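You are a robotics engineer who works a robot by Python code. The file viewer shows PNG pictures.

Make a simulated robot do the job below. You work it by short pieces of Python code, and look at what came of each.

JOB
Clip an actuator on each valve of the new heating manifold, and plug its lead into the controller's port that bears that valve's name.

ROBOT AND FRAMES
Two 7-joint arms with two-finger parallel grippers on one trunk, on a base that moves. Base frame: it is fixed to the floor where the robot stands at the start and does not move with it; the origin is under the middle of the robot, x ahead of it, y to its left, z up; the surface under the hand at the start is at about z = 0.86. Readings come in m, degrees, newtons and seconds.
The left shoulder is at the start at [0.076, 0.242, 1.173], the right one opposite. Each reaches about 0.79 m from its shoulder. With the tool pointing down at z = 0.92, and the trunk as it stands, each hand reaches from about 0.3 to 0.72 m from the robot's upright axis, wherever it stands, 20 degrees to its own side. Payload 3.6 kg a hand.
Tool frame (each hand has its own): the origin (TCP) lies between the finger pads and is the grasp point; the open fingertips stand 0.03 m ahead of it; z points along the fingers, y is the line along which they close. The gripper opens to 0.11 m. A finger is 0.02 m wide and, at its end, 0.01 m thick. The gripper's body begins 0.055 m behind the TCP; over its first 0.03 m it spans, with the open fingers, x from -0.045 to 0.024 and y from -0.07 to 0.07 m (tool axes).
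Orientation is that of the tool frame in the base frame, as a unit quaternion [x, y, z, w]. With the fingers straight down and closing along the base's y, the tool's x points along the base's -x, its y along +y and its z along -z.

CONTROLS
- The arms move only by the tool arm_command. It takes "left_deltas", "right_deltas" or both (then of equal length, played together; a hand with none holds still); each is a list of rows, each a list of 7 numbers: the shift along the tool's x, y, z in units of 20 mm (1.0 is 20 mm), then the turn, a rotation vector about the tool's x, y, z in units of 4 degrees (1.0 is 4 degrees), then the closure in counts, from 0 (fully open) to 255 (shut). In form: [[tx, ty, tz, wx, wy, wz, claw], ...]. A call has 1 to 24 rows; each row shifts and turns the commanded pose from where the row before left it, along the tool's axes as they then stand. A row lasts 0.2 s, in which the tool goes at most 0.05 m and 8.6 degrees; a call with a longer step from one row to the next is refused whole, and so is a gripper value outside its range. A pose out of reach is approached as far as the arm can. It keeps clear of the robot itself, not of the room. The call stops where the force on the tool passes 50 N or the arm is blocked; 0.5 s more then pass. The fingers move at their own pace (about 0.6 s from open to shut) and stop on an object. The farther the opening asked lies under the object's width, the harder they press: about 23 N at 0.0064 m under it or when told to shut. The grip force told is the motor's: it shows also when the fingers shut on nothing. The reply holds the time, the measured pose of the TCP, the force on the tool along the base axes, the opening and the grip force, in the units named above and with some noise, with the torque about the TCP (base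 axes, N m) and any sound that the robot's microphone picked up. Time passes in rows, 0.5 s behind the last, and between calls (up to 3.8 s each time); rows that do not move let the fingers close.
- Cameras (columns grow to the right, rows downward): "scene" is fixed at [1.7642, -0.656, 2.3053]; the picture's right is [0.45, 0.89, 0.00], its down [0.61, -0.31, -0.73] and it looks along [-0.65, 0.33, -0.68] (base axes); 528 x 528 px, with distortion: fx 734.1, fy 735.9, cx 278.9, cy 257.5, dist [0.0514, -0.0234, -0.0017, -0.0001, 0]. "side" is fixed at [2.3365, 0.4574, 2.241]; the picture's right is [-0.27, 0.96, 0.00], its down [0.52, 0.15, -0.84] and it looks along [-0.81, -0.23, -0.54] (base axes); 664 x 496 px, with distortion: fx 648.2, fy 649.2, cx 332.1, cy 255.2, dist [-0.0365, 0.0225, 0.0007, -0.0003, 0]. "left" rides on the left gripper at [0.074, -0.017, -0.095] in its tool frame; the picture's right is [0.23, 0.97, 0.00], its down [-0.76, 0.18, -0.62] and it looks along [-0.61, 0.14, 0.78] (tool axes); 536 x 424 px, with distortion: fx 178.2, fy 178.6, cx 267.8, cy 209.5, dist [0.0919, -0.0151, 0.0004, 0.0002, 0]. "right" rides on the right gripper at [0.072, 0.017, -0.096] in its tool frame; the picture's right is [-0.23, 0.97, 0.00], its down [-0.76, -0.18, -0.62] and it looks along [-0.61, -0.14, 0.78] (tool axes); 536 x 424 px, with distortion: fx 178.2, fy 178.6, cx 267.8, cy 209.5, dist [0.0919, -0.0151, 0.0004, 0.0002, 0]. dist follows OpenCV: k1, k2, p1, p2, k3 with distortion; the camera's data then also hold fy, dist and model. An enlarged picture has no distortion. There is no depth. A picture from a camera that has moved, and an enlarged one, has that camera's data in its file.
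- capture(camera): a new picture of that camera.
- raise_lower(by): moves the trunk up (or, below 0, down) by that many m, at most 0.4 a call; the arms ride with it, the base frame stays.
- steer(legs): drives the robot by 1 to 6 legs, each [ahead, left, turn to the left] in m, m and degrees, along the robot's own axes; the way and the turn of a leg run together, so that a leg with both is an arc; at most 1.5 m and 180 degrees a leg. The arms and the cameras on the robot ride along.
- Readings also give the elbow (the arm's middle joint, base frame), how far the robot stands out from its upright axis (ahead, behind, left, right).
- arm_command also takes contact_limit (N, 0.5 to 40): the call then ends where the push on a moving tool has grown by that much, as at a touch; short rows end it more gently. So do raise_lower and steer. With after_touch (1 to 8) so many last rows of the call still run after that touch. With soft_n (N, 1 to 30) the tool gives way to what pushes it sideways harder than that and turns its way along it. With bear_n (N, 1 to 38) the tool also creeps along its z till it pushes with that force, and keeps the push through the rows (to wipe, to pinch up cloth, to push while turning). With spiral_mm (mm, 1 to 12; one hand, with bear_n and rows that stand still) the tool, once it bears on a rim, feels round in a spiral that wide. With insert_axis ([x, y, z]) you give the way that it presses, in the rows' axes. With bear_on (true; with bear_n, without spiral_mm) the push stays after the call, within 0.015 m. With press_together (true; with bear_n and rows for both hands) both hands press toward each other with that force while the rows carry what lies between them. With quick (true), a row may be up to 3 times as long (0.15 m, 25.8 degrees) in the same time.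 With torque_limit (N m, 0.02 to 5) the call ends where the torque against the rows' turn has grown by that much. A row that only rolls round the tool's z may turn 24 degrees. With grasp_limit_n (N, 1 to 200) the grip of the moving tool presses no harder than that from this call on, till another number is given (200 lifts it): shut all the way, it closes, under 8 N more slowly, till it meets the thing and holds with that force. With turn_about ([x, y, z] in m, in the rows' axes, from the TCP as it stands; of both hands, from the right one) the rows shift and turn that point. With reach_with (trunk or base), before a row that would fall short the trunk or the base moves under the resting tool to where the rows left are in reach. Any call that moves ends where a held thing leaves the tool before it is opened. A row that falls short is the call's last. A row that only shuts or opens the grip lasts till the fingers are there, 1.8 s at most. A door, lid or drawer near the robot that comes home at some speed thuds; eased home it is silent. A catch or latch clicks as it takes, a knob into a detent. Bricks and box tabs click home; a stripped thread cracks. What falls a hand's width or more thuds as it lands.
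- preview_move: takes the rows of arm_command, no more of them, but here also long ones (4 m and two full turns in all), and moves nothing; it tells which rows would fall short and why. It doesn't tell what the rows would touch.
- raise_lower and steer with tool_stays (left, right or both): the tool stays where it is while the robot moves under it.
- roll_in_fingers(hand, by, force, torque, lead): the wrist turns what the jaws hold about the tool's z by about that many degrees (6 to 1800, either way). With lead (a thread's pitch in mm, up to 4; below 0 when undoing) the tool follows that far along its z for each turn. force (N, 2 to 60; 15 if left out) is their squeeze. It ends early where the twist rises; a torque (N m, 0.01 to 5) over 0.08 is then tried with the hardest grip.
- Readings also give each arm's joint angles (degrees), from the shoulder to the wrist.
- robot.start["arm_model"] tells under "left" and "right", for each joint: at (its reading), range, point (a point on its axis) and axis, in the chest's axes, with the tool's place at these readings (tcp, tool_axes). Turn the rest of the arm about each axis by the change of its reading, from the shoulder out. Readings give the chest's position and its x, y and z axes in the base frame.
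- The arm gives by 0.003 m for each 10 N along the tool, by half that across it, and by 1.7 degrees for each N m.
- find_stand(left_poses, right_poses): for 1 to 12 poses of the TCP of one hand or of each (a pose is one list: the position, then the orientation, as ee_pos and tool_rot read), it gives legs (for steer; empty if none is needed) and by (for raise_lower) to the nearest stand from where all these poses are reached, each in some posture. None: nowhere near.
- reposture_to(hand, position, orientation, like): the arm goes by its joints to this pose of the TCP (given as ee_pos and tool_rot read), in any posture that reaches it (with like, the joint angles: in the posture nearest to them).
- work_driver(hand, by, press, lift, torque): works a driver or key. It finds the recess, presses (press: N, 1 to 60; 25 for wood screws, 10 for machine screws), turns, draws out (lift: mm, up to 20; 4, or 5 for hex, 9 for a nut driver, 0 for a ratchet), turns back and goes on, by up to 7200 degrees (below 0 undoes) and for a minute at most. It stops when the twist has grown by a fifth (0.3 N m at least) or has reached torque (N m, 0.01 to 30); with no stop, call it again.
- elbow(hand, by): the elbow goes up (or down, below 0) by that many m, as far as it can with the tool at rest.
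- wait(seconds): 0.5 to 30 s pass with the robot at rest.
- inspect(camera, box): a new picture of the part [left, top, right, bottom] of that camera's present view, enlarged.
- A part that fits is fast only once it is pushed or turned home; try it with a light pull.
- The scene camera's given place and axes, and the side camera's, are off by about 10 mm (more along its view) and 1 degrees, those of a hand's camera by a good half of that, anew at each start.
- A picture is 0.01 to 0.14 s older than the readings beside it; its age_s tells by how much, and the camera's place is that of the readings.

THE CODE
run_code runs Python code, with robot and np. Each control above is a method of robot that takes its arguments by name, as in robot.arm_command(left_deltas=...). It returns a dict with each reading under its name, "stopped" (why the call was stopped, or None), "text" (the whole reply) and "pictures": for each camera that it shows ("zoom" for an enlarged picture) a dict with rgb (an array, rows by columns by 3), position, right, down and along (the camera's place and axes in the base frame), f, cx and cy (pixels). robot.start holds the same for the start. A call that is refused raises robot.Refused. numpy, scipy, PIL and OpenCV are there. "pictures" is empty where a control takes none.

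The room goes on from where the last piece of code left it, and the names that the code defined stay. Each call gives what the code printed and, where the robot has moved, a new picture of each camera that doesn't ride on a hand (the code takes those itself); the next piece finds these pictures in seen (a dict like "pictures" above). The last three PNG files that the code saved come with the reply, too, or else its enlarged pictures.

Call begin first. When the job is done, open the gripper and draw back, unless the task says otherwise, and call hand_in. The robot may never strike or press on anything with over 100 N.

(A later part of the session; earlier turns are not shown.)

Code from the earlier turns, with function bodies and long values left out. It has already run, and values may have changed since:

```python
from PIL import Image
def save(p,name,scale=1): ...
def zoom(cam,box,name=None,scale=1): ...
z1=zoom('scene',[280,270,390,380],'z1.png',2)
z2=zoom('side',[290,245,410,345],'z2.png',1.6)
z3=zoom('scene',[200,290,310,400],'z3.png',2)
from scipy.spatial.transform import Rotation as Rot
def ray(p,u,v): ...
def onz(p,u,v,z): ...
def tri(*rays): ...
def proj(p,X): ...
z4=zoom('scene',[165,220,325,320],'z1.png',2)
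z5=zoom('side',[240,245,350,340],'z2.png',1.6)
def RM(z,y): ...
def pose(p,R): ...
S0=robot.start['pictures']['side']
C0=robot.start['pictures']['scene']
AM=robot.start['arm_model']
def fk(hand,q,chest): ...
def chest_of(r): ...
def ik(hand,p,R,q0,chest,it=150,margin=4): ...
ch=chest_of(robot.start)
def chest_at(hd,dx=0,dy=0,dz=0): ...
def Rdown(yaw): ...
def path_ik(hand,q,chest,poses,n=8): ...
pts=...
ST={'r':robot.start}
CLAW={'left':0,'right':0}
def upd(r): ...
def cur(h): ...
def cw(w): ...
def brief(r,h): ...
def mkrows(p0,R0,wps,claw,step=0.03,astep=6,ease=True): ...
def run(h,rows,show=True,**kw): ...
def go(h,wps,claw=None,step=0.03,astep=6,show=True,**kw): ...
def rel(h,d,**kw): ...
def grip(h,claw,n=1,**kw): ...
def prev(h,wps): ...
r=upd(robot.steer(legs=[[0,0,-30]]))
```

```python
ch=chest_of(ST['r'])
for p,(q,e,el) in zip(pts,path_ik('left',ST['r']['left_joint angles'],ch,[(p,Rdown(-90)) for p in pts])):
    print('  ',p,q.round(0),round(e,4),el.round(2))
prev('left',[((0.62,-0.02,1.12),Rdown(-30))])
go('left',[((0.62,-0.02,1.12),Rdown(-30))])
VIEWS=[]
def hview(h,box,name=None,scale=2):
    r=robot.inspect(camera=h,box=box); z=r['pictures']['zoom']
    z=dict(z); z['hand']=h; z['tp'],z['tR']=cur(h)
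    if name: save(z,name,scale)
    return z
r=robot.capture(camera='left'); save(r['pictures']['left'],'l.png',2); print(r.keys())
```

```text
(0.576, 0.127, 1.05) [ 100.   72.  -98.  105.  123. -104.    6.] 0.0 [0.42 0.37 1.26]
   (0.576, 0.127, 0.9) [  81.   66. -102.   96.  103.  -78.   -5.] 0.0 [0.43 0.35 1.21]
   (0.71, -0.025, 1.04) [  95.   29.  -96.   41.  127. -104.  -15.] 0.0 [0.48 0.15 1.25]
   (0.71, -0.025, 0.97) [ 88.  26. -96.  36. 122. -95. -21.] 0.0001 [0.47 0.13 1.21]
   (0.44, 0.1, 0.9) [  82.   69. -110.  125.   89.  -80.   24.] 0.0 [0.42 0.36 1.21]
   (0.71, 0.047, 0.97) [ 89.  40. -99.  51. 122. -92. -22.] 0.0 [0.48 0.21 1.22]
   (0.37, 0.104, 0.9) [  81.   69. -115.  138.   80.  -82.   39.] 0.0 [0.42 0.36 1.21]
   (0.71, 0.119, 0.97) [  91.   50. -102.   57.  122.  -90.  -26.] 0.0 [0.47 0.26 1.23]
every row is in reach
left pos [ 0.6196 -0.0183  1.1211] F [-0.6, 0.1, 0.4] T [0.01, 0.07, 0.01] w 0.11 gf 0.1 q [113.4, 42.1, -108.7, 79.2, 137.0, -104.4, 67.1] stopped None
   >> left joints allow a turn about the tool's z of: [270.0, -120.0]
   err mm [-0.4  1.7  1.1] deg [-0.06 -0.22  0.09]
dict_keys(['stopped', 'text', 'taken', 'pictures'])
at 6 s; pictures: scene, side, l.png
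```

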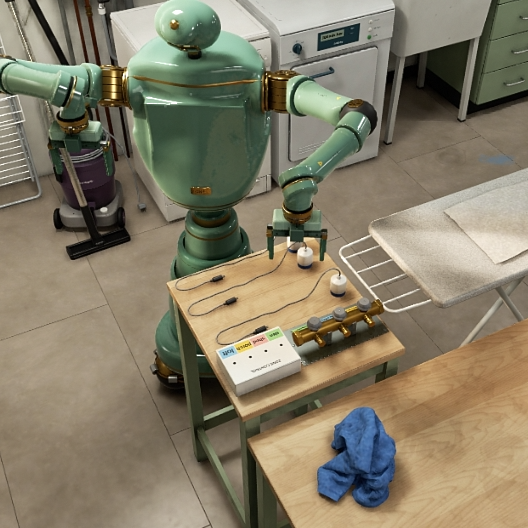

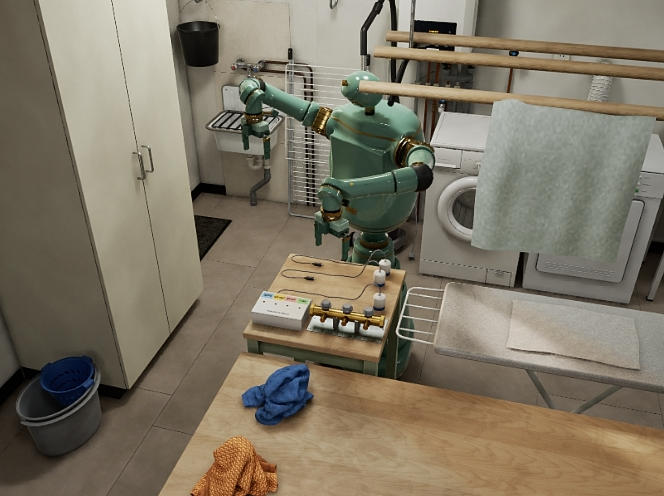

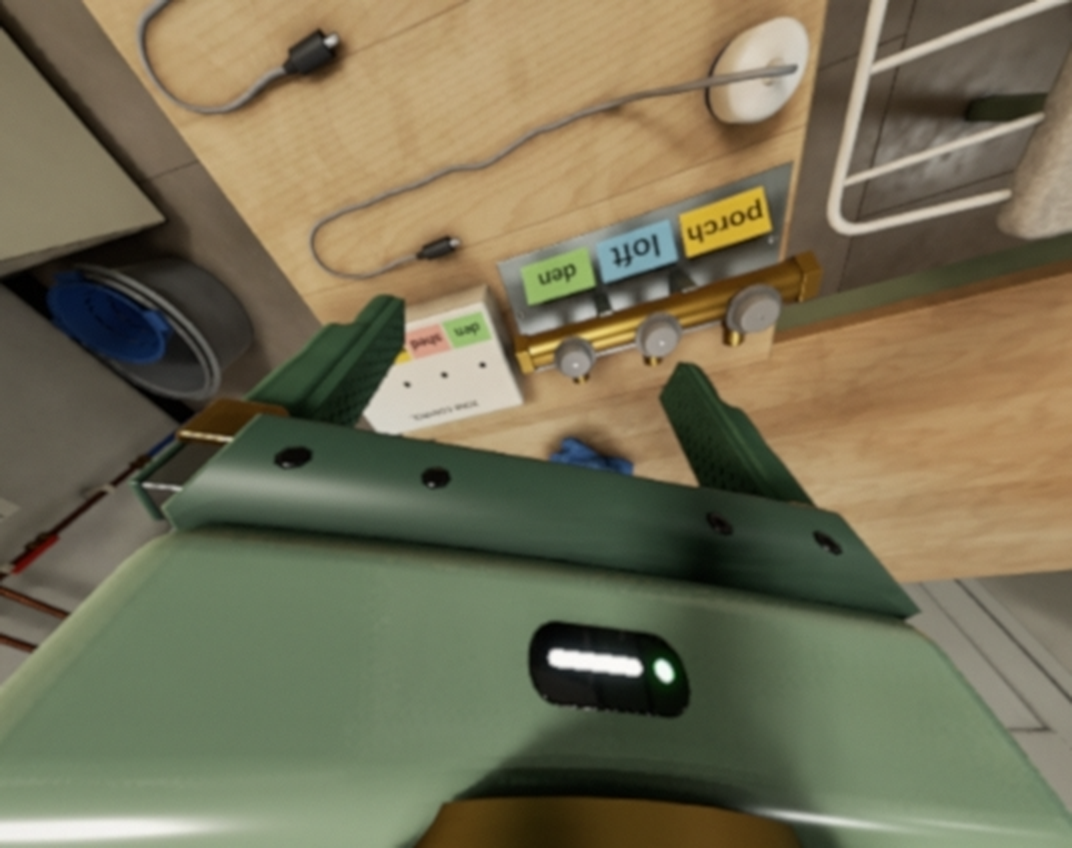

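```python
FE={'vden':(0.712,-0.025,0.955),'vloft':(0.712,0.047,0.955),'vporch':(0.712,0.119,0.955),'pden':(0.712,-0.117,0.91),'pshed':(0.712,-0.159,0.91),'pporch':(0.712,-0.201,0.91),'ploft':(0.712,-0.243,0.91)}
FE={k:np.array(v) for k,v in FE.items()}
def zoom_at(cam,X,half=40,base=None):
    if base is None: base=robot.capture(camera=cam)['pictures'][cam]
    H,W=base['rgb'].shape[:2]
    u,v=proj(base,X)[0]
    if not(5<u<W-5 and 5<v<H-5): return None
    hw=half*W/H if W>H else half
    l=int(np.clip(u-hw,0,W-2*hw));t=int(np.clip(v-half,0,H-2*half))
    z=dict(robot.inspect(camera=cam,box=[l,t,int(l+2*hw),int(t+2*half)])['pictures']['zoom']); z['cam']=cam
    if cam in('left','right'): z['tp'],z['tR']=cur(cam)
    return z
def crop(z,X,half=60):
    u,v=proj(z,X)[0]; l=int(round(u))-half;t=int(round(v))-half
    return Image.fromarray(z['rgb']).crop((l,t,l+2*half,t+2*half)),(l,t)
def calview(h):
    upd(robot.wait(seconds=0.5))
    base=robot.capture(camera=h)['pictures'][h]; d={}
    for k,X in FE.items():
        if (X-base['position'])@base['along']>0.03: d[k]=zoom_at(h,X,36,base)
        else: d[k]=None
    VIEWS.append(d)
def Rt(yaw,tilt=0,roll=0):
    return Rdown(yaw)@Rot.from_euler('yx',[tilt,roll],degrees=True).as_matrix()
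calview('left')
for p,R in [((0.67,-0.04,1.06),Rt(0,-15)),((0.66,-0.02,1.08),Rt(40,0)),((0.70,0.03,1.06),Rt(-90,0)),((0.66,-0.04,1.07),Rt(-140,0)),((0.62,-0.02,1.06),Rt(-60,15))]:
    go('left',[(p,R)],astep=8); calview('left')
def montage(name,half=70):
    M=Image.new('RGB',(len(FE)*2*half,len(VIEWS)*2*half))
    for i,d in enumerate(VIEWS):
        for j,k in enumerate(FE):
            if d.get(k) is not None: M.paste(crop(d[k],FE[k],half)[0],(j*2*half,i*2*half))
    M.save(name)
montage('m.png')
```

```text
left pos [ 0.6714 -0.0406  1.0598] F [-0.6, 0.3, 0.0] T [0.03, -0.01, -0.01] w 0.11 gf 0.0 q [107.9, 38.0, -113.2, 76.4, 114.0, -85.2, 93.2] stopped None
   >> left joints allow a turn about the tool's z of: [270.0, -90.0]
   err mm [ 1.4 -0.6 -0.2] deg [0.   0.18 0.  ]
left pos [ 0.6583 -0.0198  1.0802] F [0.3, 0.7, -0.2] T [0.03, -0.02, -0.02] w 0.11 gf 0.2 q [110.1, 36.7, -116.9, 67.0, 136.3, -94.0, 124.0] stopped None
   >> left joints allow a turn about the tool's z of: [330.0, -60.0]
   err mm [-1.7  0.2  0.2] deg [-0.1  -0.4   0.35]
left pos [0.6987 0.0305 1.0582] F [1.4, 0.2, 0.4] T [0.02, 0.0, 0.02] w 0.11 gf 0.0 q [95.1, 41.2, -91.6, 57.6, 125.0, -107.6, -9.7] stopped None
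   >> left joints allow a turn about the tool's z of: [170.0, -200.0]
   err mm [-1.3  0.5 -1.8] deg [ 0.32  0.   -0.16]
left pos [ 0.6608 -0.0423  1.0698] F [0.2, 0.5, 0.7] T [0.0, 0.02, -0.01] w 0.11 gf 0.0 q [92.8, 34.8, -85.2, 61.9, 123.7, -112.8, -46.0] stopped None
   >> left joints allow a turn about the tool's z of: [130.0, -240.0]
   err mm [ 0.8 -2.3 -0.2] deg [0.22 0.08 0.24]
left pos [ 0.6208 -0.0176  1.0598] F [-0.4, -0.2, 0.3] T [-0.02, 0.01, -0.01] w 0.11 gf 0.0 q [101.8, 32.2, -107.7, 63.9, 140.6, -116.7, 38.4] stopped None
   >> left joints allow a turn about the tool's z of: [240.0, -150.0]
   err mm [ 0.8  2.4 -0.2] deg [-0.25  0.15 -0.23]
at 21 s; pictures: scene, side, m.png
```

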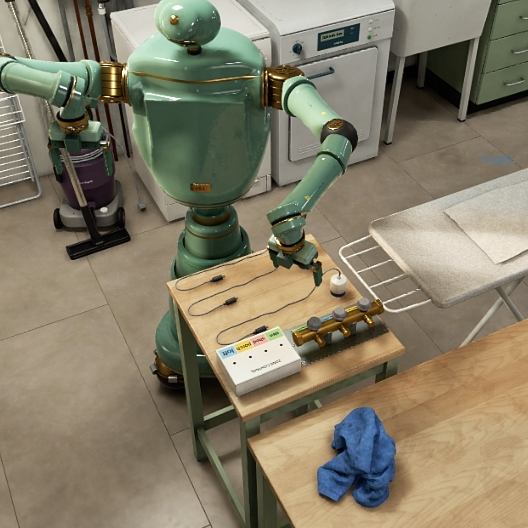

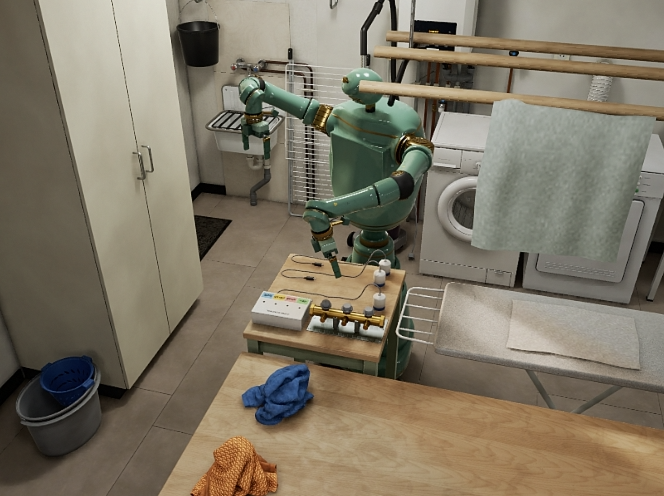

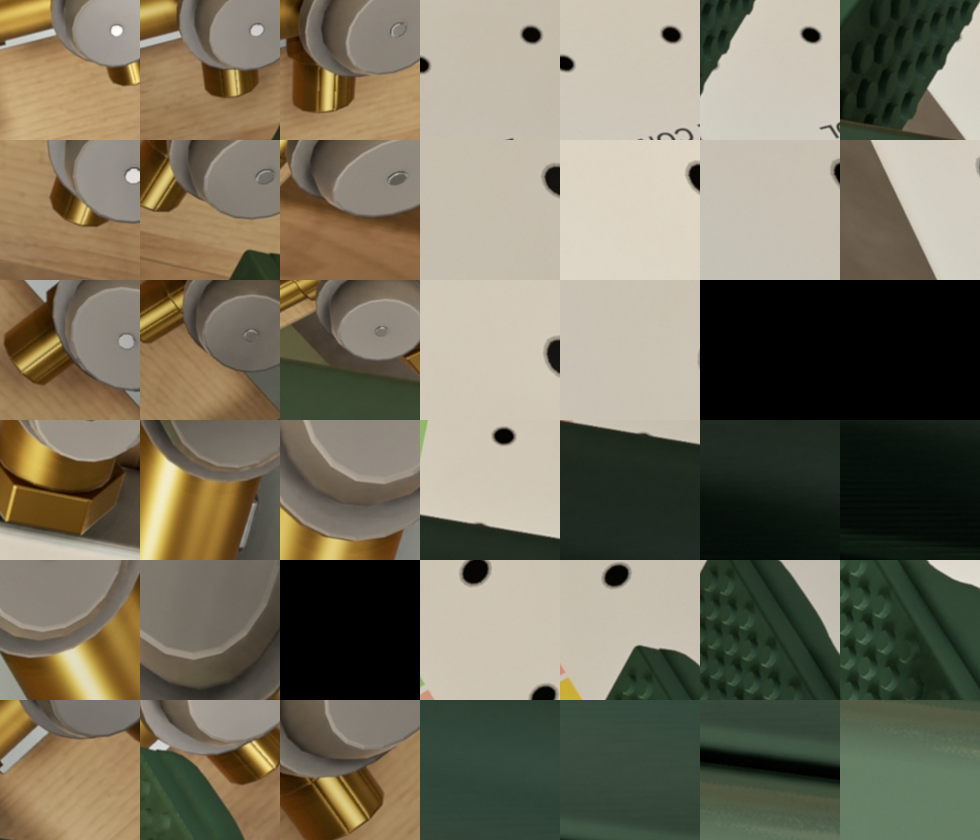

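```python
def m2px(i,k,x,y,half=70):
    j=list(FE).index(k); z=VIEWS[i][k]; l,t=crop(z,FE[k],half)[1]
    return (l+x-j*2*half,t+y-i*2*half)
a=tri(*[ray(VIEWS[i]['vden'],*m2px(i,'vden',x,y)) for i,x,y in [(0,117,31),(1,133,176),(2,126,341)]]);print(a)
b=tri(*[ray(VIEWS[i]['pden'],*m2px(i,'pden',x,y)) for i,x,y in [(0,531,35),(3,504,436),(4,475,571)]]);print(b)
da=a[0]-FE['vden'];db=b[0]-FE['pden']
for k in FE: FE[k]=FE[k]+(da if k[0]=='v' else db)
montage('m.png',80)
```

```text
(array([ 0.7108, -0.0116,  0.9382]), [0.0028, 0.0014, 0.0041])
(array([ 0.7144, -0.1072,  0.8927]), [0.0033, 0.0012, 0.0026])
at 21 s; pictures: m.png
```

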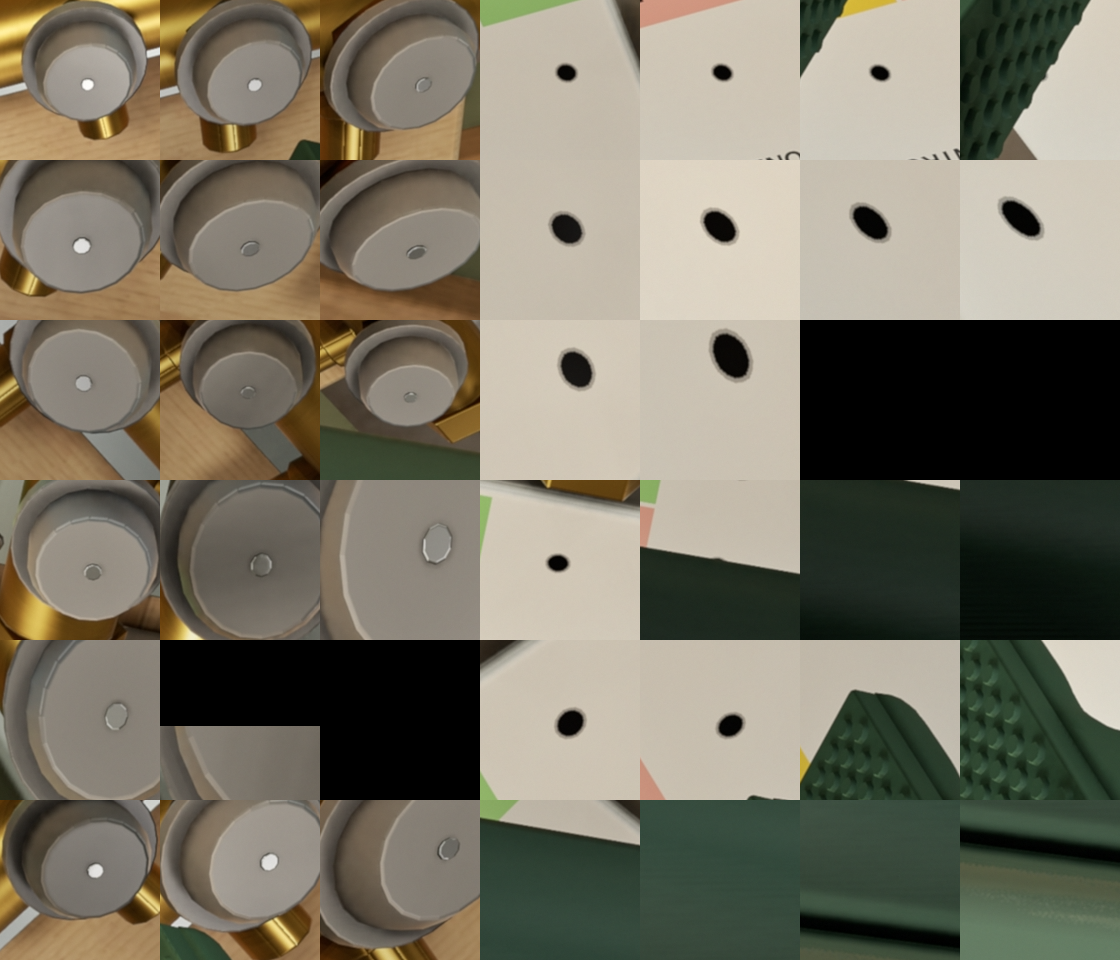

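```python
from scipy.optimize import least_squares
obsm=[(0,'vden',87.5,84.5),(0,'vloft',254.5,85),(0,'vporch',423.5,85),(0,'pden',566.5,72.5),(0,'pshed',722,72.5),(0,'pporch',879.5,72.5),
(1,'vden',81.5,245.5),(1,'vloft',250,249),(1,'vporch',416,253),(1,'pden',566.5,228.5),(1,'pshed',720,226),(1,'pporch',870,222.5),(1,'ploft',1021,218.5),
(2,'vden',83.5,383),(2,'vloft',247.5,392),(2,'vporch',410,397.5),(2,'pden',576,369),(2,'pshed',731,355.5),
(3,'vden',93,572),(3,'vloft',261,565),(3,'vporch',437.5,543),(3,'pden',557.5,562.5),
(4,'vden',117,716.5),(4,'pden',570,722.5),(4,'pshed',730.5,725),
(5,'vden',95.5,871),(5,'vloft',269.5,862),(5,'vporch',449,848)]
OBS=[(VIEWS[i][k],k,m2px(i,k,x,y,80)) for i,k,x,y in obsm]
def cam_corr(z,x):
    # x: translation (camera axes), rotvec (camera axes)
    C=np.stack([z['right'],z['down'],z['along']],1); U,_,Vt=np.linalg.svd(C); C=U@Vt
    C2=C@Rot.from_rotvec(x[3:6]).as_matrix()
    d=dict(z); d['position']=np.array(z['position'])+C@x[:3]; d['right'],d['down'],d['along']=C2.T
    return d
keys=list(FE)
def res(x):
    out=[]
    for z,k,uv in OBS:
        X=x[6+3*keys.index(k):][:3]; zc=cam_corr(z,x[:6])
        dep=(X-zc['position'])@zc['along']
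        out+=list((proj(zc,X)[0]-uv)/z['f']*dep/0.0004)
    out+=list(x[:3]/0.005)+list(x[3:6]/0.01)
    X=x[6:].reshape(-1,3)
    out+=list((X[6]-2*X[5]+X[4])/0.0002)+list((X[5]-2*X[4]+X[3])/0.0002)
    return np.array(out)
s=least_squares(res,np.r_[np.zeros(6),np.array(list(FE.values())).ravel()])
print(s.x[:3]*1000,np.degrees(s.x[3:6])); print(s.x[6:].reshape(-1,3)); print((s.fun[:2*len(OBS)]*0.4).round(1))
print(np.sqrt(np.diag(np.linalg.inv(s.jac.T@s.jac)))[:12]*1000)
CAL={'left':s.x[:6].copy()}
FE2={k:s.x[6+3*i:9+3*i].copy() for i,k in enumerate(keys)}
```

```text
[-2.2521 12.5663 -6.2033] [ 0.4018 -0.4156  0.0055]
[[ 0.7102 -0.0153  0.9568]
 [ 0.7108  0.0567  0.9568]
 [ 0.7117  0.1291  0.9562]
 [ 0.7101 -0.1076  0.9111]
 [ 0.7099 -0.1502  0.9107]
 [ 0.7097 -0.1929  0.9105]
 [ 0.7094 -0.2357  0.9102]]
[-0.5 -0.9 -0.4 -1.1 -0.4 -1.3 -0.4 -0.5 -0.6 -0.3 -0.8 -0.  -0.3 -0.1
 -0.6 -0.2 -0.7 -0.4  0.2  0.3  0.1  0.3  0.3  0.2  0.3  0.  -0.  -0.
  0.2  0.5  0.2  1.   0.4  0.1  0.4 -0.  -0.3 -0.3 -0.4 -0.4 -0.4 -0.3
  0.7 -0.1 -0.4 -0.2  0.2  0.2  0.5  0.5  1.1  1.2  1.   1.   0.7  1. ]
[0.5381 0.7392 0.5393 1.9677 1.8861 1.6634 0.2718 0.1978 0.8831 0.3216
 0.3031 0.8711]
at 21 s; pictures: none, as the robot has not moved
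```

```python
from PIL import ImageDraw
def cc(z,cam=None):
    cam=cam or z.get('cam') or z.get('hand')
    return cam_corr(z,CAL[cam]) if cam in CAL else z
def overlay(z,pts,name,scale=2,cols=None,lines=None):
    im=Image.fromarray(z['rgb']).resize((int(z['rgb'].shape[1]*scale),int(z['rgb'].shape[0]*scale)),Image.LANCZOS); d=ImageDraw.Draw(im)
    for i,(u,v) in enumerate(pts):
        c=cols[i] if cols else 'red'; u=(u+.5)*scale-.5;v=(v+.5)*scale-.5
        d.line([u-6,v,u+6,v],fill=c);d.line([u,v-6,u,v+6],fill=c)
    for L,c in (lines or []):
        d.line([tuple((np.array(a)+.5)*scale-.5) for a in L],fill=c)
    im.save(name)
go('left',[((0.576,0.135,1.06),Rdown(-90))],astep=8)
upd(robot.wait(seconds=0.5))
z=hview('left',[150,90,410,290]); p,R=cur('left')
tips=np.array([p+R@np.array([a,b,0.03]) for a in(-.01,.01) for b in(-.055,.055)])
overlay(z,list(proj(z,tips))+list(proj(cc(z),tips)),'z1.png',2,['red']*4+['cyan']*4)
zA=z
```

```text
left pos [0.576  0.137  1.0611] F [0.6, 0.0, 0.5] T [-0.02, 0.01, 0.01] w 0.11 gf 0.1 q [100.2, 73.0, -96.6, 104.9, 124.7, -106.1, 5.2] stopped None
   >> left joints allow a turn about the tool's z of: [180.0, -170.0]
   err mm [0.  2.  1.1] deg [-0.16 -0.   -0.  ]
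at 23 s; pictures: scene, side, z1.png
```

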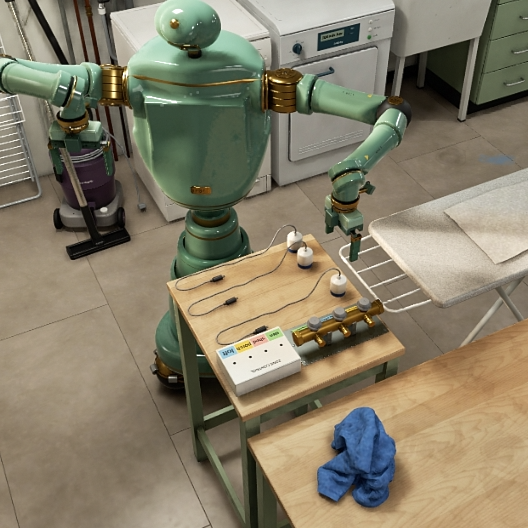

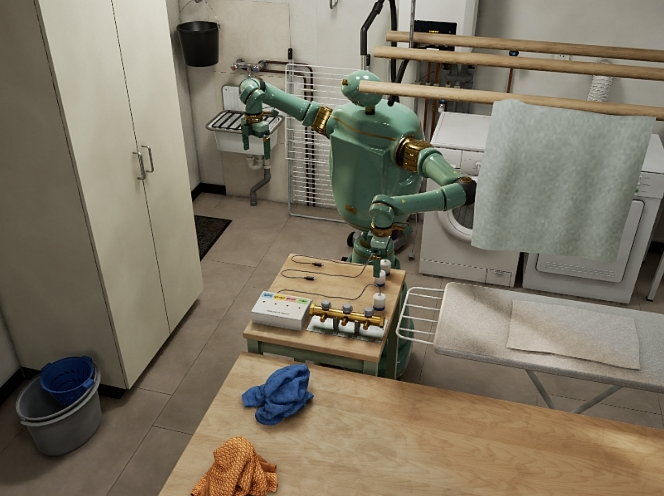

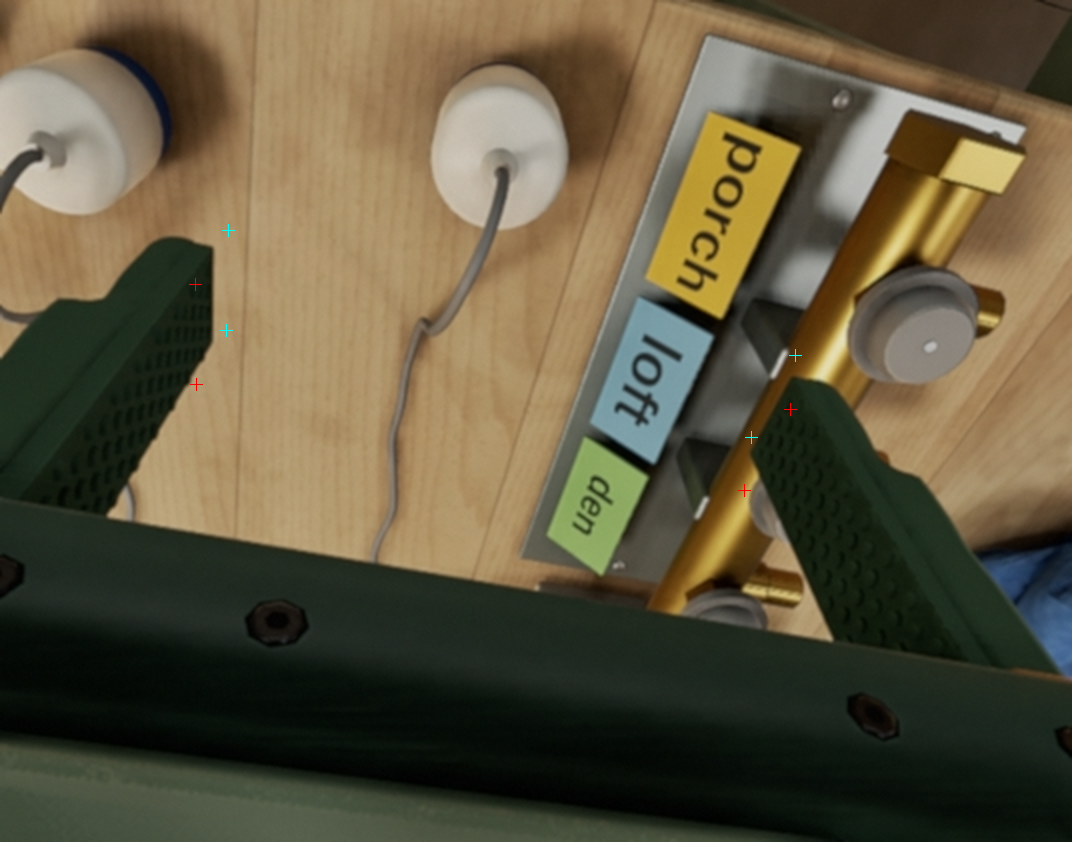

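```python
def us(x,y,s): return ((x+.5)/s-.5,(y+.5)/s-.5)
FO={'scene':[(z1,'vden',us(330,482,2)),(z1,'vloft',us(572,389,2)),(z1,'vporch',us(809,298,2)),(z3,'pden',us(778,527,2)),(z3,'pshed',us(631,584,2)),(z3,'pporch',us(482,642,2)),(z3,'ploft',us(331,701,2))],
'side':[(z2,'vden',us(337,451,1.6)),(z2,'vloft',us(506,479,1.6)),(z2,'vporch',us(680,508,1.6)),(z5,'pden',us(568,525,1.6)),(z5,'pshed',us(467,508,1.6)),(z5,'pporch',us(368,491,1.6)),(z5,'ploft',us(270,475,1.6))]}
for z_ in (z1,z3,z4): z_['cam']='scene'
for z_ in (z2,z5): z_['cam']='side'
for cam in FO:
    def rf(x):
        o=[]
        for z,k,uv in FO[cam]: o+=list((proj(cam_corr(z,x),FE2[k])[0]-uv)/z['f']*2/0.0005)
        return np.r_[o,x[:3]/0.012,x[3:]/0.015]
    s=least_squares(rf,np.zeros(6)); CAL[cam]=s.x; print(cam,s.x[:3]*1000,np.degrees(s.x[3:]),(s.fun[:14]*.5).round(1))
def T(*a): return tri(*[ray(cc(z),*us(x,y,s)) for z,x,y,s in a])
print('act3 top',T((z1,567,62,2),(z2,768,387,1.6),(zA,502,170,2)), T((z1,567,62,2),(z2,768,387,1.6)))
print('act2 top',T((z4,928,388,2),(z2,770,201,1.6),(zA,41,153,2)), T((z4,928,388,2),(z2,770,201,1.6)))
print('act1 top',T((z4,864,282,2),(z2,813,120,1.6)))
for n,a,b in [('plug1 tip',(396,567),(773,168)),('plug1 back',(297,600),(675,156)),('plug2 tip',(483,712),(708,284)),('plug2 back',(386,754),(607,274)),('plug3 tip',(683,901),(681,466)),('corner',(12,611),(495,71))]:
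    print(n,T((z4,*a,2),(z5,*b,1.6)))
def cylpts(c,r,R=np.eye(3),n=37):
    a=np.linspace(0,2*np.pi,n); return np.array(c)+np.stack([r*np.cos(a),r*np.sin(a),0*a],1)@R.T
za=zoom_at('scene',(0.576,0.135,0.9),25); zb=zoom_at('side',(0.576,0.135,0.9),25)
print(za['f'],zb['f'])
for z,n in((za,'z1.png'),(zb,'z2.png')):
    L=[(proj(cc(z),cylpts((0.575,0.136,h),0.022)),'red') for h in(0.862,0.912)]
    overlay(z,[],n,1.5,lines=L)
```

```text
scene [ 2.5389 -7.382  -7.5431] [-0.0945  0.1482  0.0202] [ 0.1 -0.8 -0.2 -0.3 -0.1  0.9  0.6 -0.3  0.4 -0.  -0.   0.2 -0.7  0.4]
side [ 4.2905 -2.9989 -7.9482] [-0.2484  0.1188  0.1613] [ 0.2 -0.9  0.2 -0.4 -0.4  0.7  0.3  0.3  0.3  0.3 -0.1  0.2 -0.6 -0.2]
act3 top (array([0.5736, 0.1383, 0.9206]), [0.0003, 0.0006, 0.0006]) (array([0.5742, 0.1378, 0.9213]), [0.0002, 0.0002])
act2 top (array([0.435 , 0.1104, 0.9203]), [0.0002, 0.0015, 0.0014]) (array([0.4368, 0.1094, 0.9222]), [0.0002, 0.0002])
act1 top (array([0.3671, 0.1154, 0.924 ]), [0.0011, 0.0011])
plug1 tip (array([ 0.3835, -0.1179,  0.8692]), [0.0, 0.0])
plug1 back (array([ 0.3836, -0.1637,  0.8687]), [0.001, 0.001])
plug2 tip (array([ 0.4774, -0.1203,  0.8685]), [0.0, 0.0])
plug2 back (array([ 0.4809, -0.1656,  0.8679]), [0.0002, 0.0002])
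plug3 tip (array([ 0.6081, -0.0928,  0.8691]), [0.0003, 0.0003])
corner (array([ 0.3248, -0.2706,  0.8588]), [0.0004, 0.0004])
7767.7 6457.3
at 23 s; pictures: z1.png, z2.png
```

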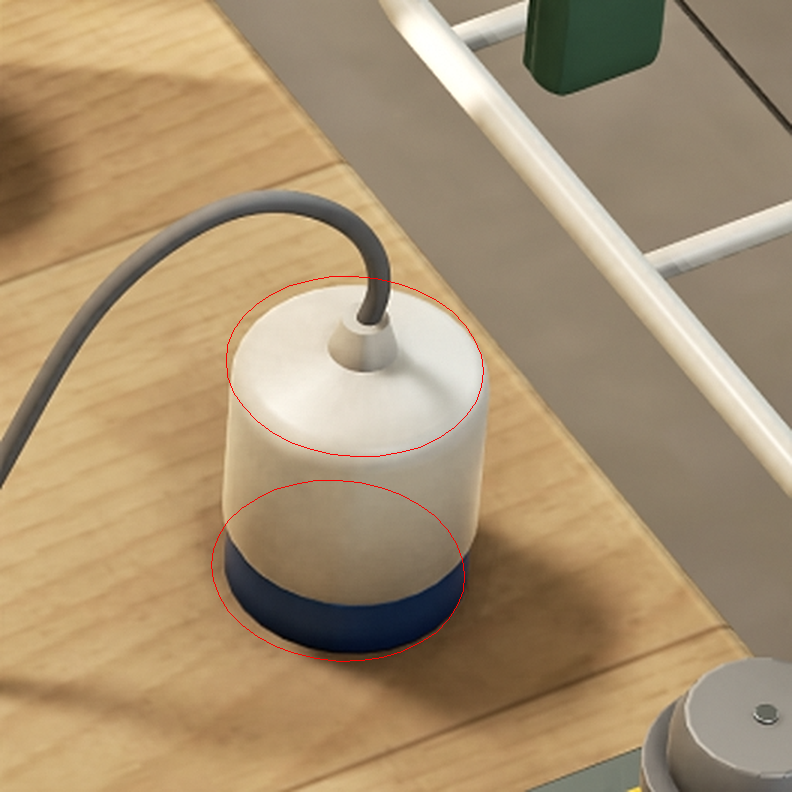

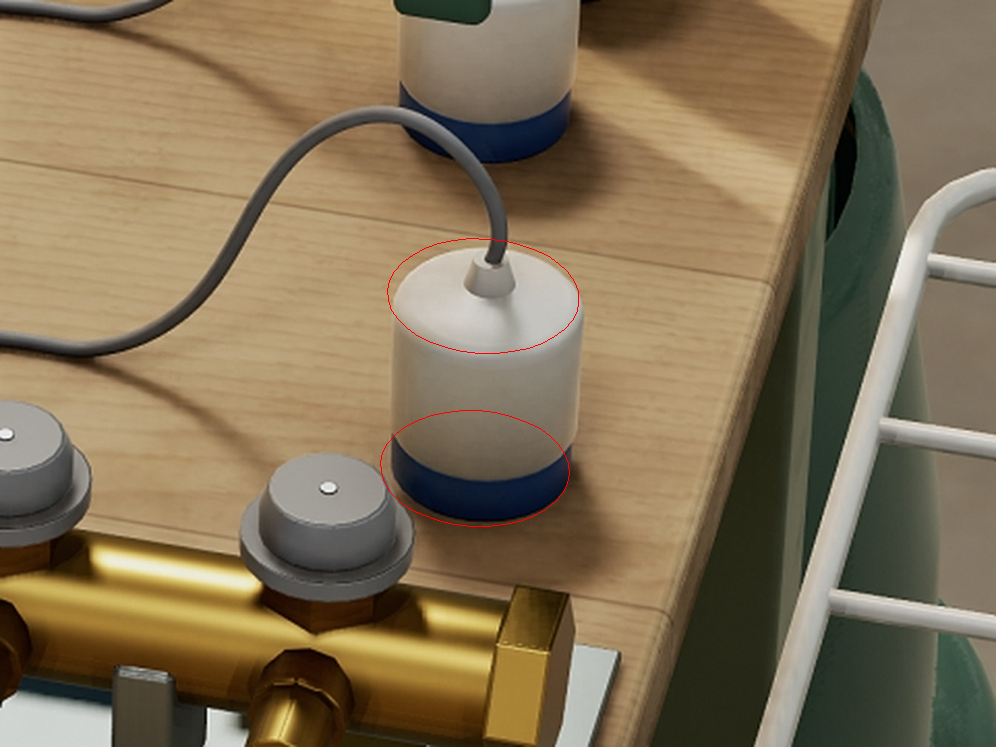

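```python
RD=Rdown(-90)
def fine(h,p,R=None,tol=0.0007,n=3,**kw):
    for i in range(n):
        p0,R0=cur(h); Rr=R0 if R is None else R
        if np.linalg.norm(p0-p)<tol and np.degrees(np.linalg.norm(Rot.from_matrix(Rr@R0.T).as_rotvec()))<0.3: break
        go(h,[(p,Rr)],show=False,**kw)
    p0,R0=cur(h); print('fine err',((p0-p)*1000).round(1))
A3=np.array([0.574,0.1375,0.908])
go('left',[(A3+[0,0,0.09],RD)],claw=cw(0.075))
fine('left',A3+[0,0,0.09],RD)
go('left',[(A3,RD)],step=0.012,contact_limit=6)
def look(X,half=30,hand=None,hbox=None,scale=1.5):
    a=zoom_at('scene',X,half); b=zoom_at('side',X,half); save(a,'z1.png',scale); save(b,'z2.png',scale)
    c=None
    if hand: c=hview(hand,hbox or [170,60,370,240],'z3.png',scale)
    return a,b,c
a,b,c=look(A3,35,'left')
```

```text
left pos [0.5738 0.1364 0.9988] F [-0.1, 0.3, 0.3] T [0.0, 0.0, 0.01] w 0.0751 gf 0.1 q [91.4, 71.8, -97.6, 103.7, 115.0, -95.0, 0.7] stopped None
   >> left joints allow a turn about the tool's z of: [170.0, -170.0]
   err mm [-0.2 -1.1  0.8] deg [-0.16  0.32  0.08]
fine err [ 0.5  0.2 -1.1]
left pos [0.5745 0.1369 0.9079] F [-0.1, 0.3, -0.2] T [-0.01, 0.0, 0.0] w 0.0751 gf 0.0 q [82.7, 67.7, -102.7, 97.9, 103.2, -78.7, -5.1] stopped None
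   >> left joints allow a turn about the tool's z of: [160.0, -180.0]
   err mm [ 0.5 -0.6 -0.1] deg [ 0.16 -0.32  0.16]
at 30 s; pictures: scene, side, z1.png, z2.png, z3.png
```

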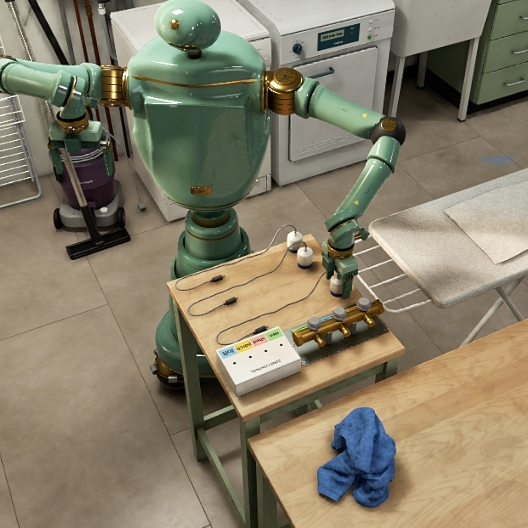

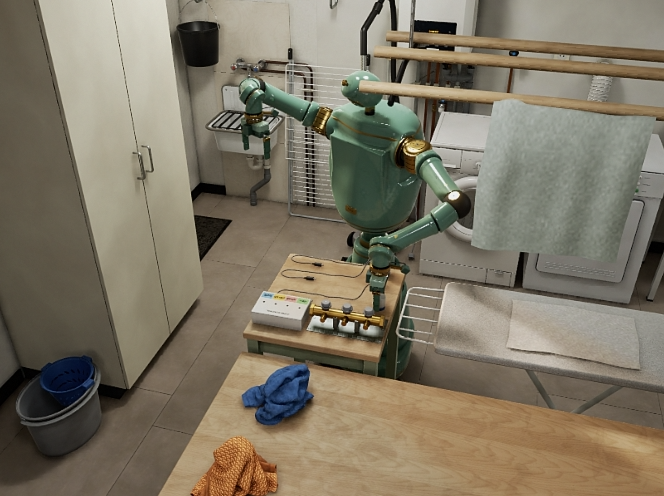

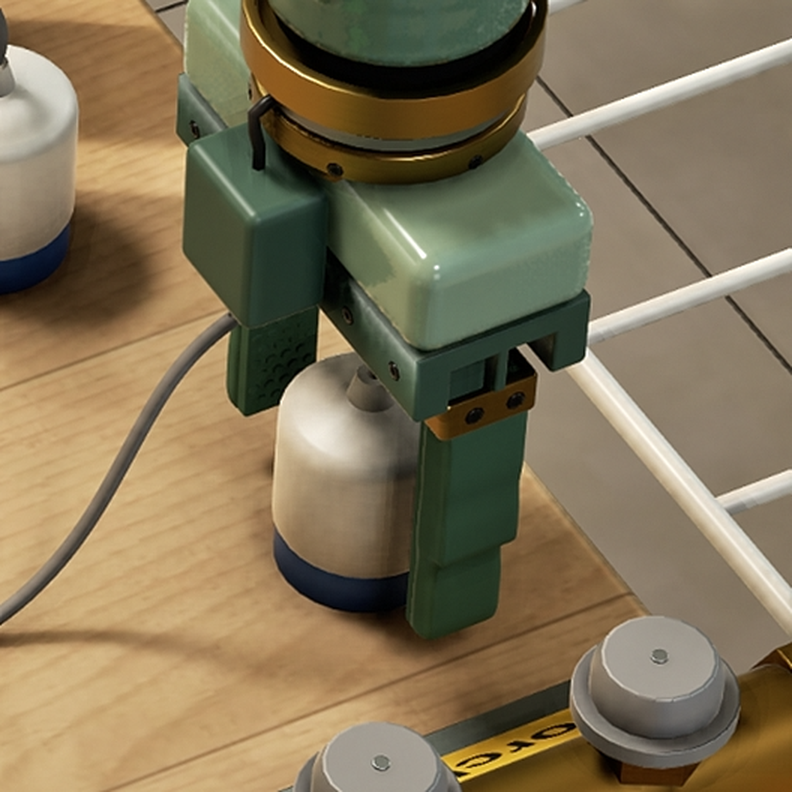

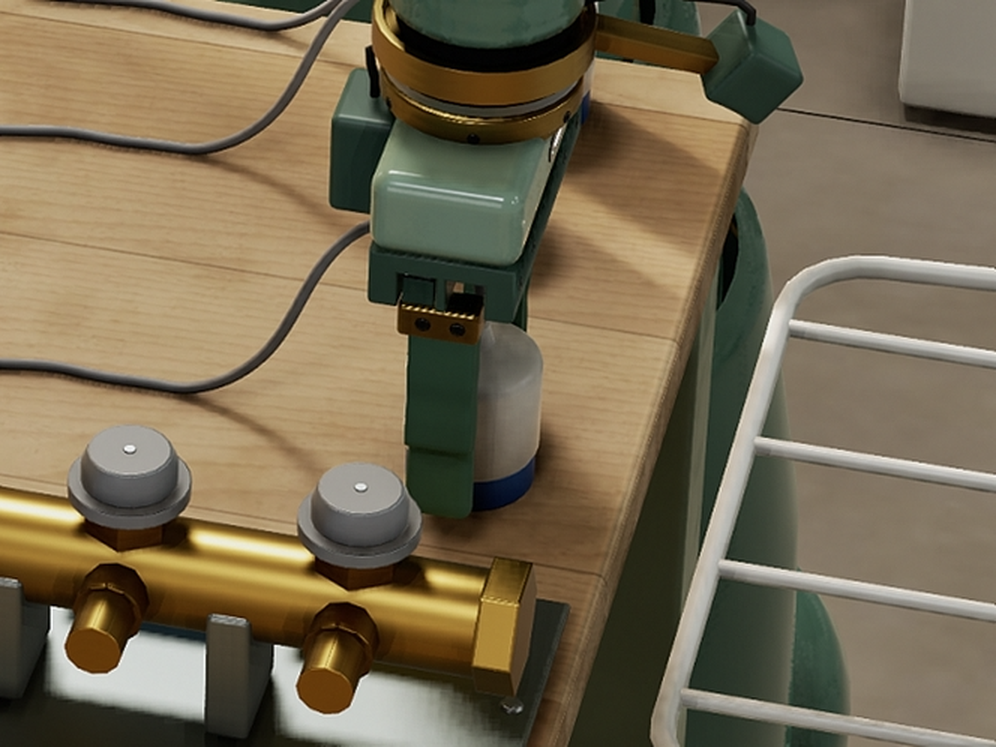

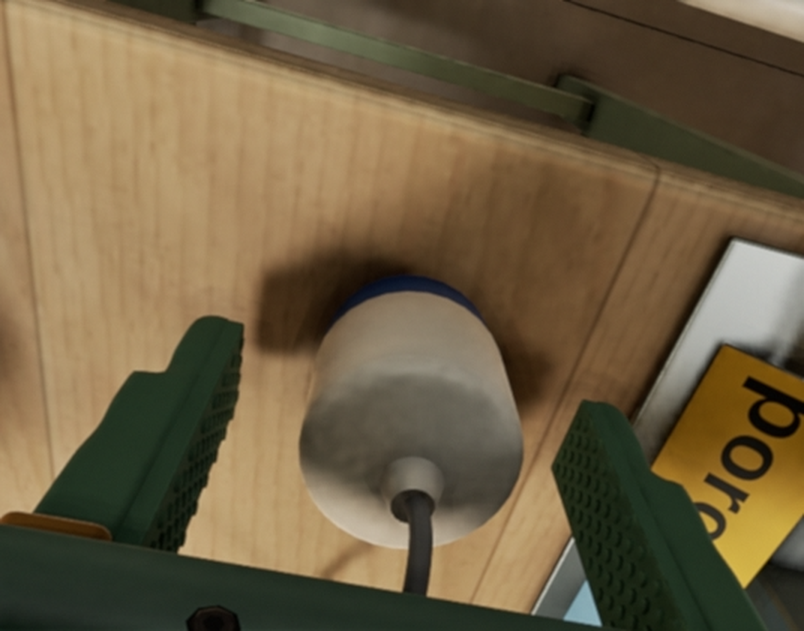

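```python
def fingers(h,w=None,tip=0.03):
    p,R=cur(h); w=ST['r'][h+'_width'] if w is None else w; L=[]
    for s in(-1,1):
        y0=s*w/2;y1=s*(w/2+0.01)
        L.append(np.array([p+R@np.array(v) for v in[(-.01,y0,0),(-.01,y0,tip),(.01,y0,tip),(.01,y1,tip),(-.01,y1,tip),(-.01,y0,tip),(.01,y0,tip),(.01,y0,0)]]))
    return L
overlay(a,[],'z3.png',1.5,lines=[(proj(cc(a),L),'red') for L in fingers('left')])
grip('left',cw(0.05),2)
grip('left',255,1)
G3=cur('left')[0].copy()
go('left',[(A3+[0,0,0.115],RD)],step=0.012)
V=FE2['vporch']
go('left',[((V[0],V[1],A3[2]+0.115),RD)],step=0.015)
fine('left',np.array((V[0],V[1],A3[2]+0.108)),RD)
a,b,c=look((V[0],V[1],0.975),25)
```

```text
left pos [0.5756 0.1374 0.9093] F [0.3, 0.0, 0.1] T [0.01, 0.01, 0.0] w 0.0501 gf 0.0 q [82.6, 67.8, -102.5, 97.7, 103.7, -78.5, -5.8] stopped None
   >> left joints allow a turn about the tool's z of: [160.0, -180.0]
left pos [0.5736 0.137  0.9085] F [0.8, 0.8, 1.9] T [0.03, 0.06, 0.01] w 0.0428 gf 22.8 q [82.6, 67.8, -102.5, 97.8, 103.7, -78.6, -5.6] stopped None
   >> left joints allow a turn about the tool's z of: [160.0, -180.0]
left pos [0.5738 0.137  1.0234] F [-0.3, -0.4, -1.1] T [0.0, 0.03, 0.0] w 0.0428 gf 23.2 q [95.4, 72.8, -97.4, 105.0, 118.9, -99.9, 3.0] stopped None
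   >> left joints allow a turn about the tool's z of: [180.0, -170.0]
   err mm [-0.2 -0.5  0.4] deg [0.16 0.   0.16]
left pos [0.7124 0.1289 1.0248] F [0.6, 0.2, -1.0] T [-0.03, -0.01, 0.01] w 0.0428 gf 22.9 q [94.0, 52.5, -95.4, 59.8, 123.8, -101.2, -21.6] stopped None
   >> left joints allow a turn about the tool's z of: [150.0, -210.0]
   err mm [ 0.7 -0.2  1.8] deg [0.08 0.08 0.16]
fine err [ 0.2 -0.   1.5]
at 38 s; pictures: scene, side, z3.png, z1.png, z2.png
```

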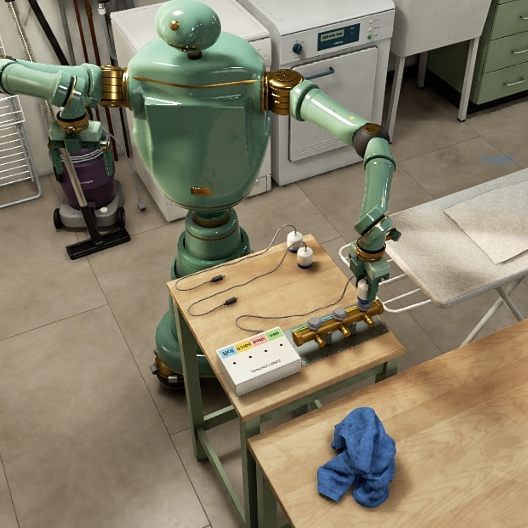

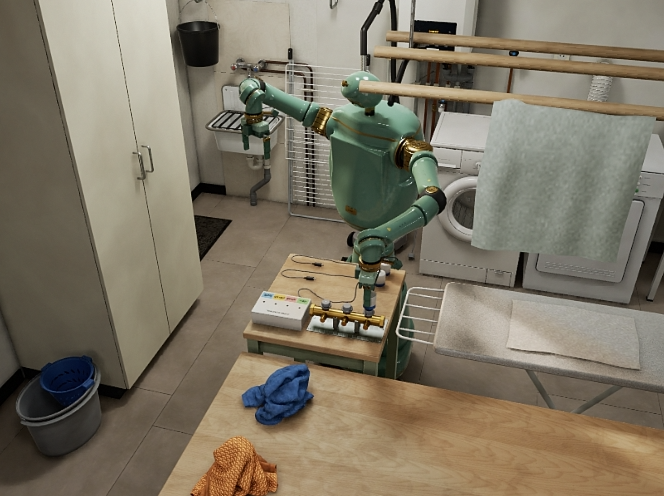

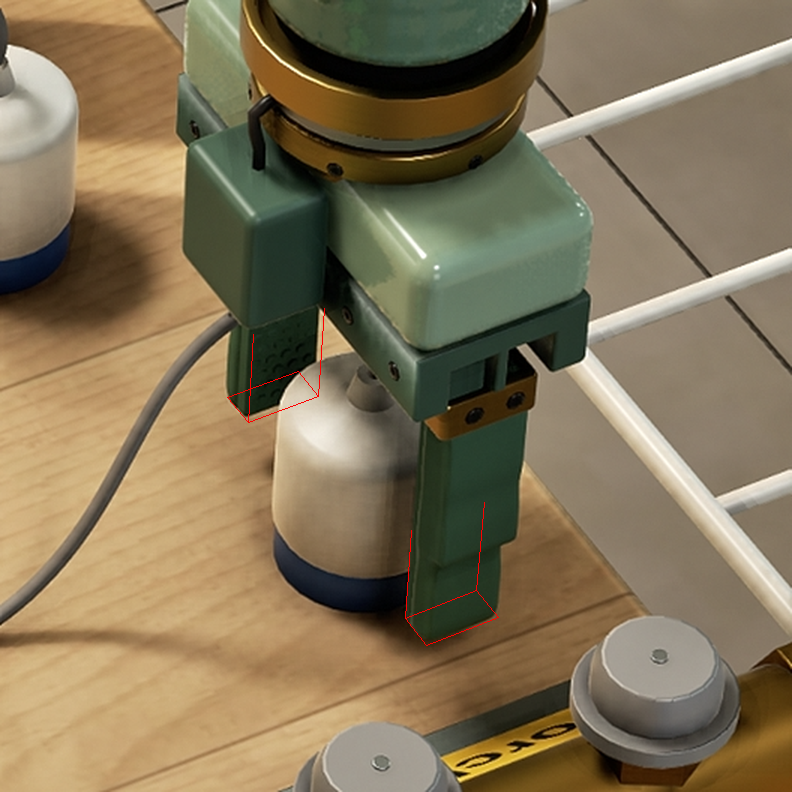

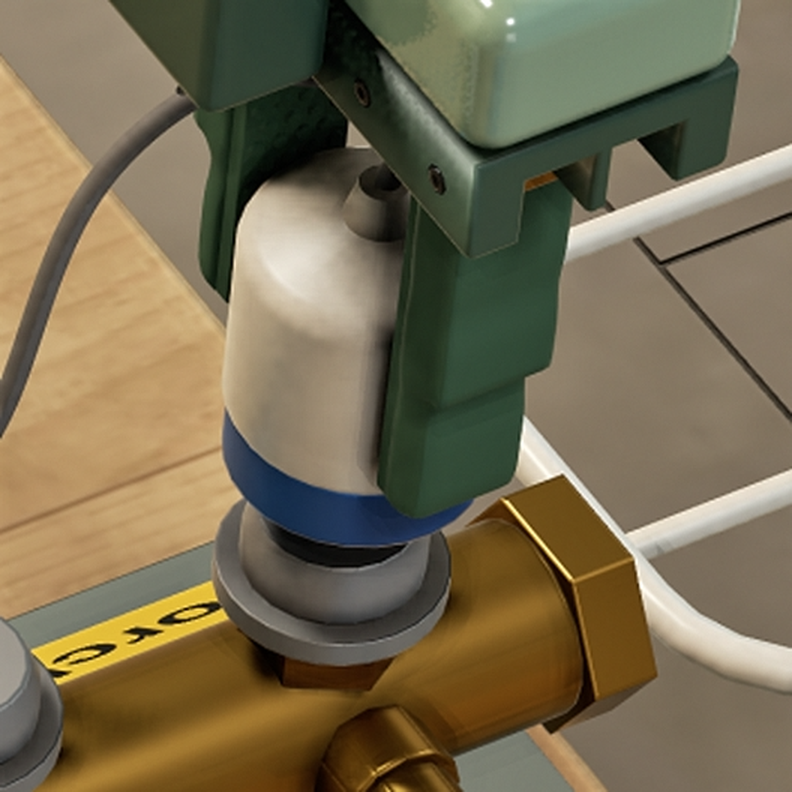

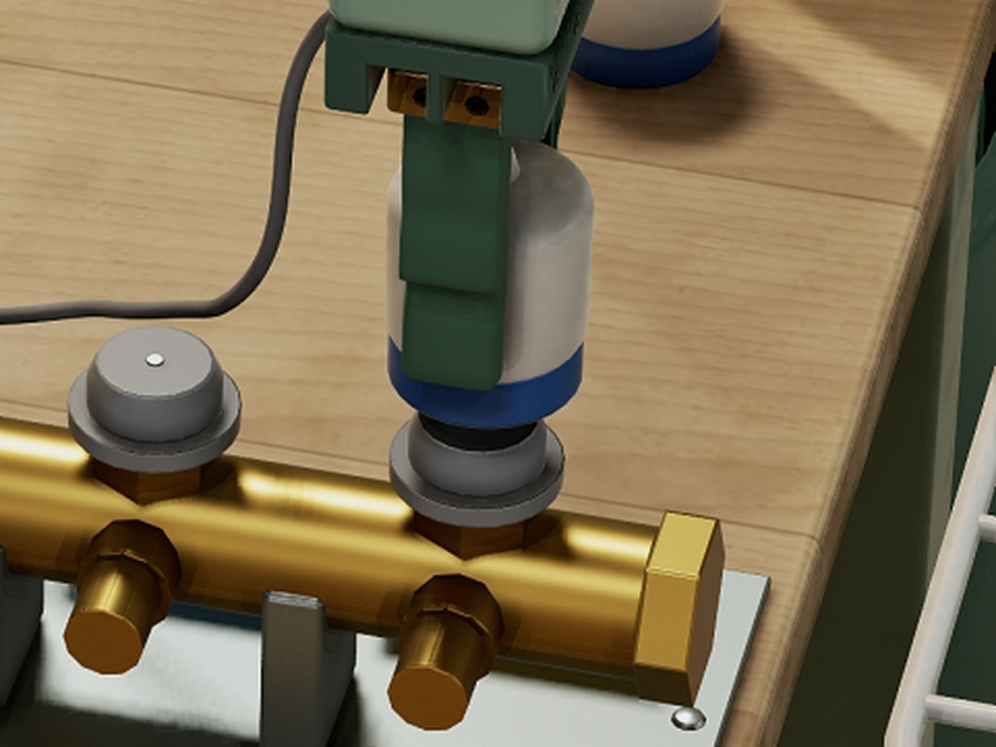

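```python
def chk_act(a,b,V,dz=0.047):
    p,R=cur('left')
    for z,n in((a,'z1.png'),(b,'z2.png')):
        L=[(proj(cc(z),cylpts((V[0],V[1],0.943),0.020)),'red'),(proj(cc(z),cylpts((V[0],V[1],p[2]-dz),0.021)),'yellow'),(proj(cc(z),cylpts((V[0],V[1],p[2]-dz+0.011),0.022)),'lime')]
        overlay(z,[],n,1.8,lines=L)
chk_act(a,b,V)
```

```text
at 38 s; pictures: z1.png, z2.png
```

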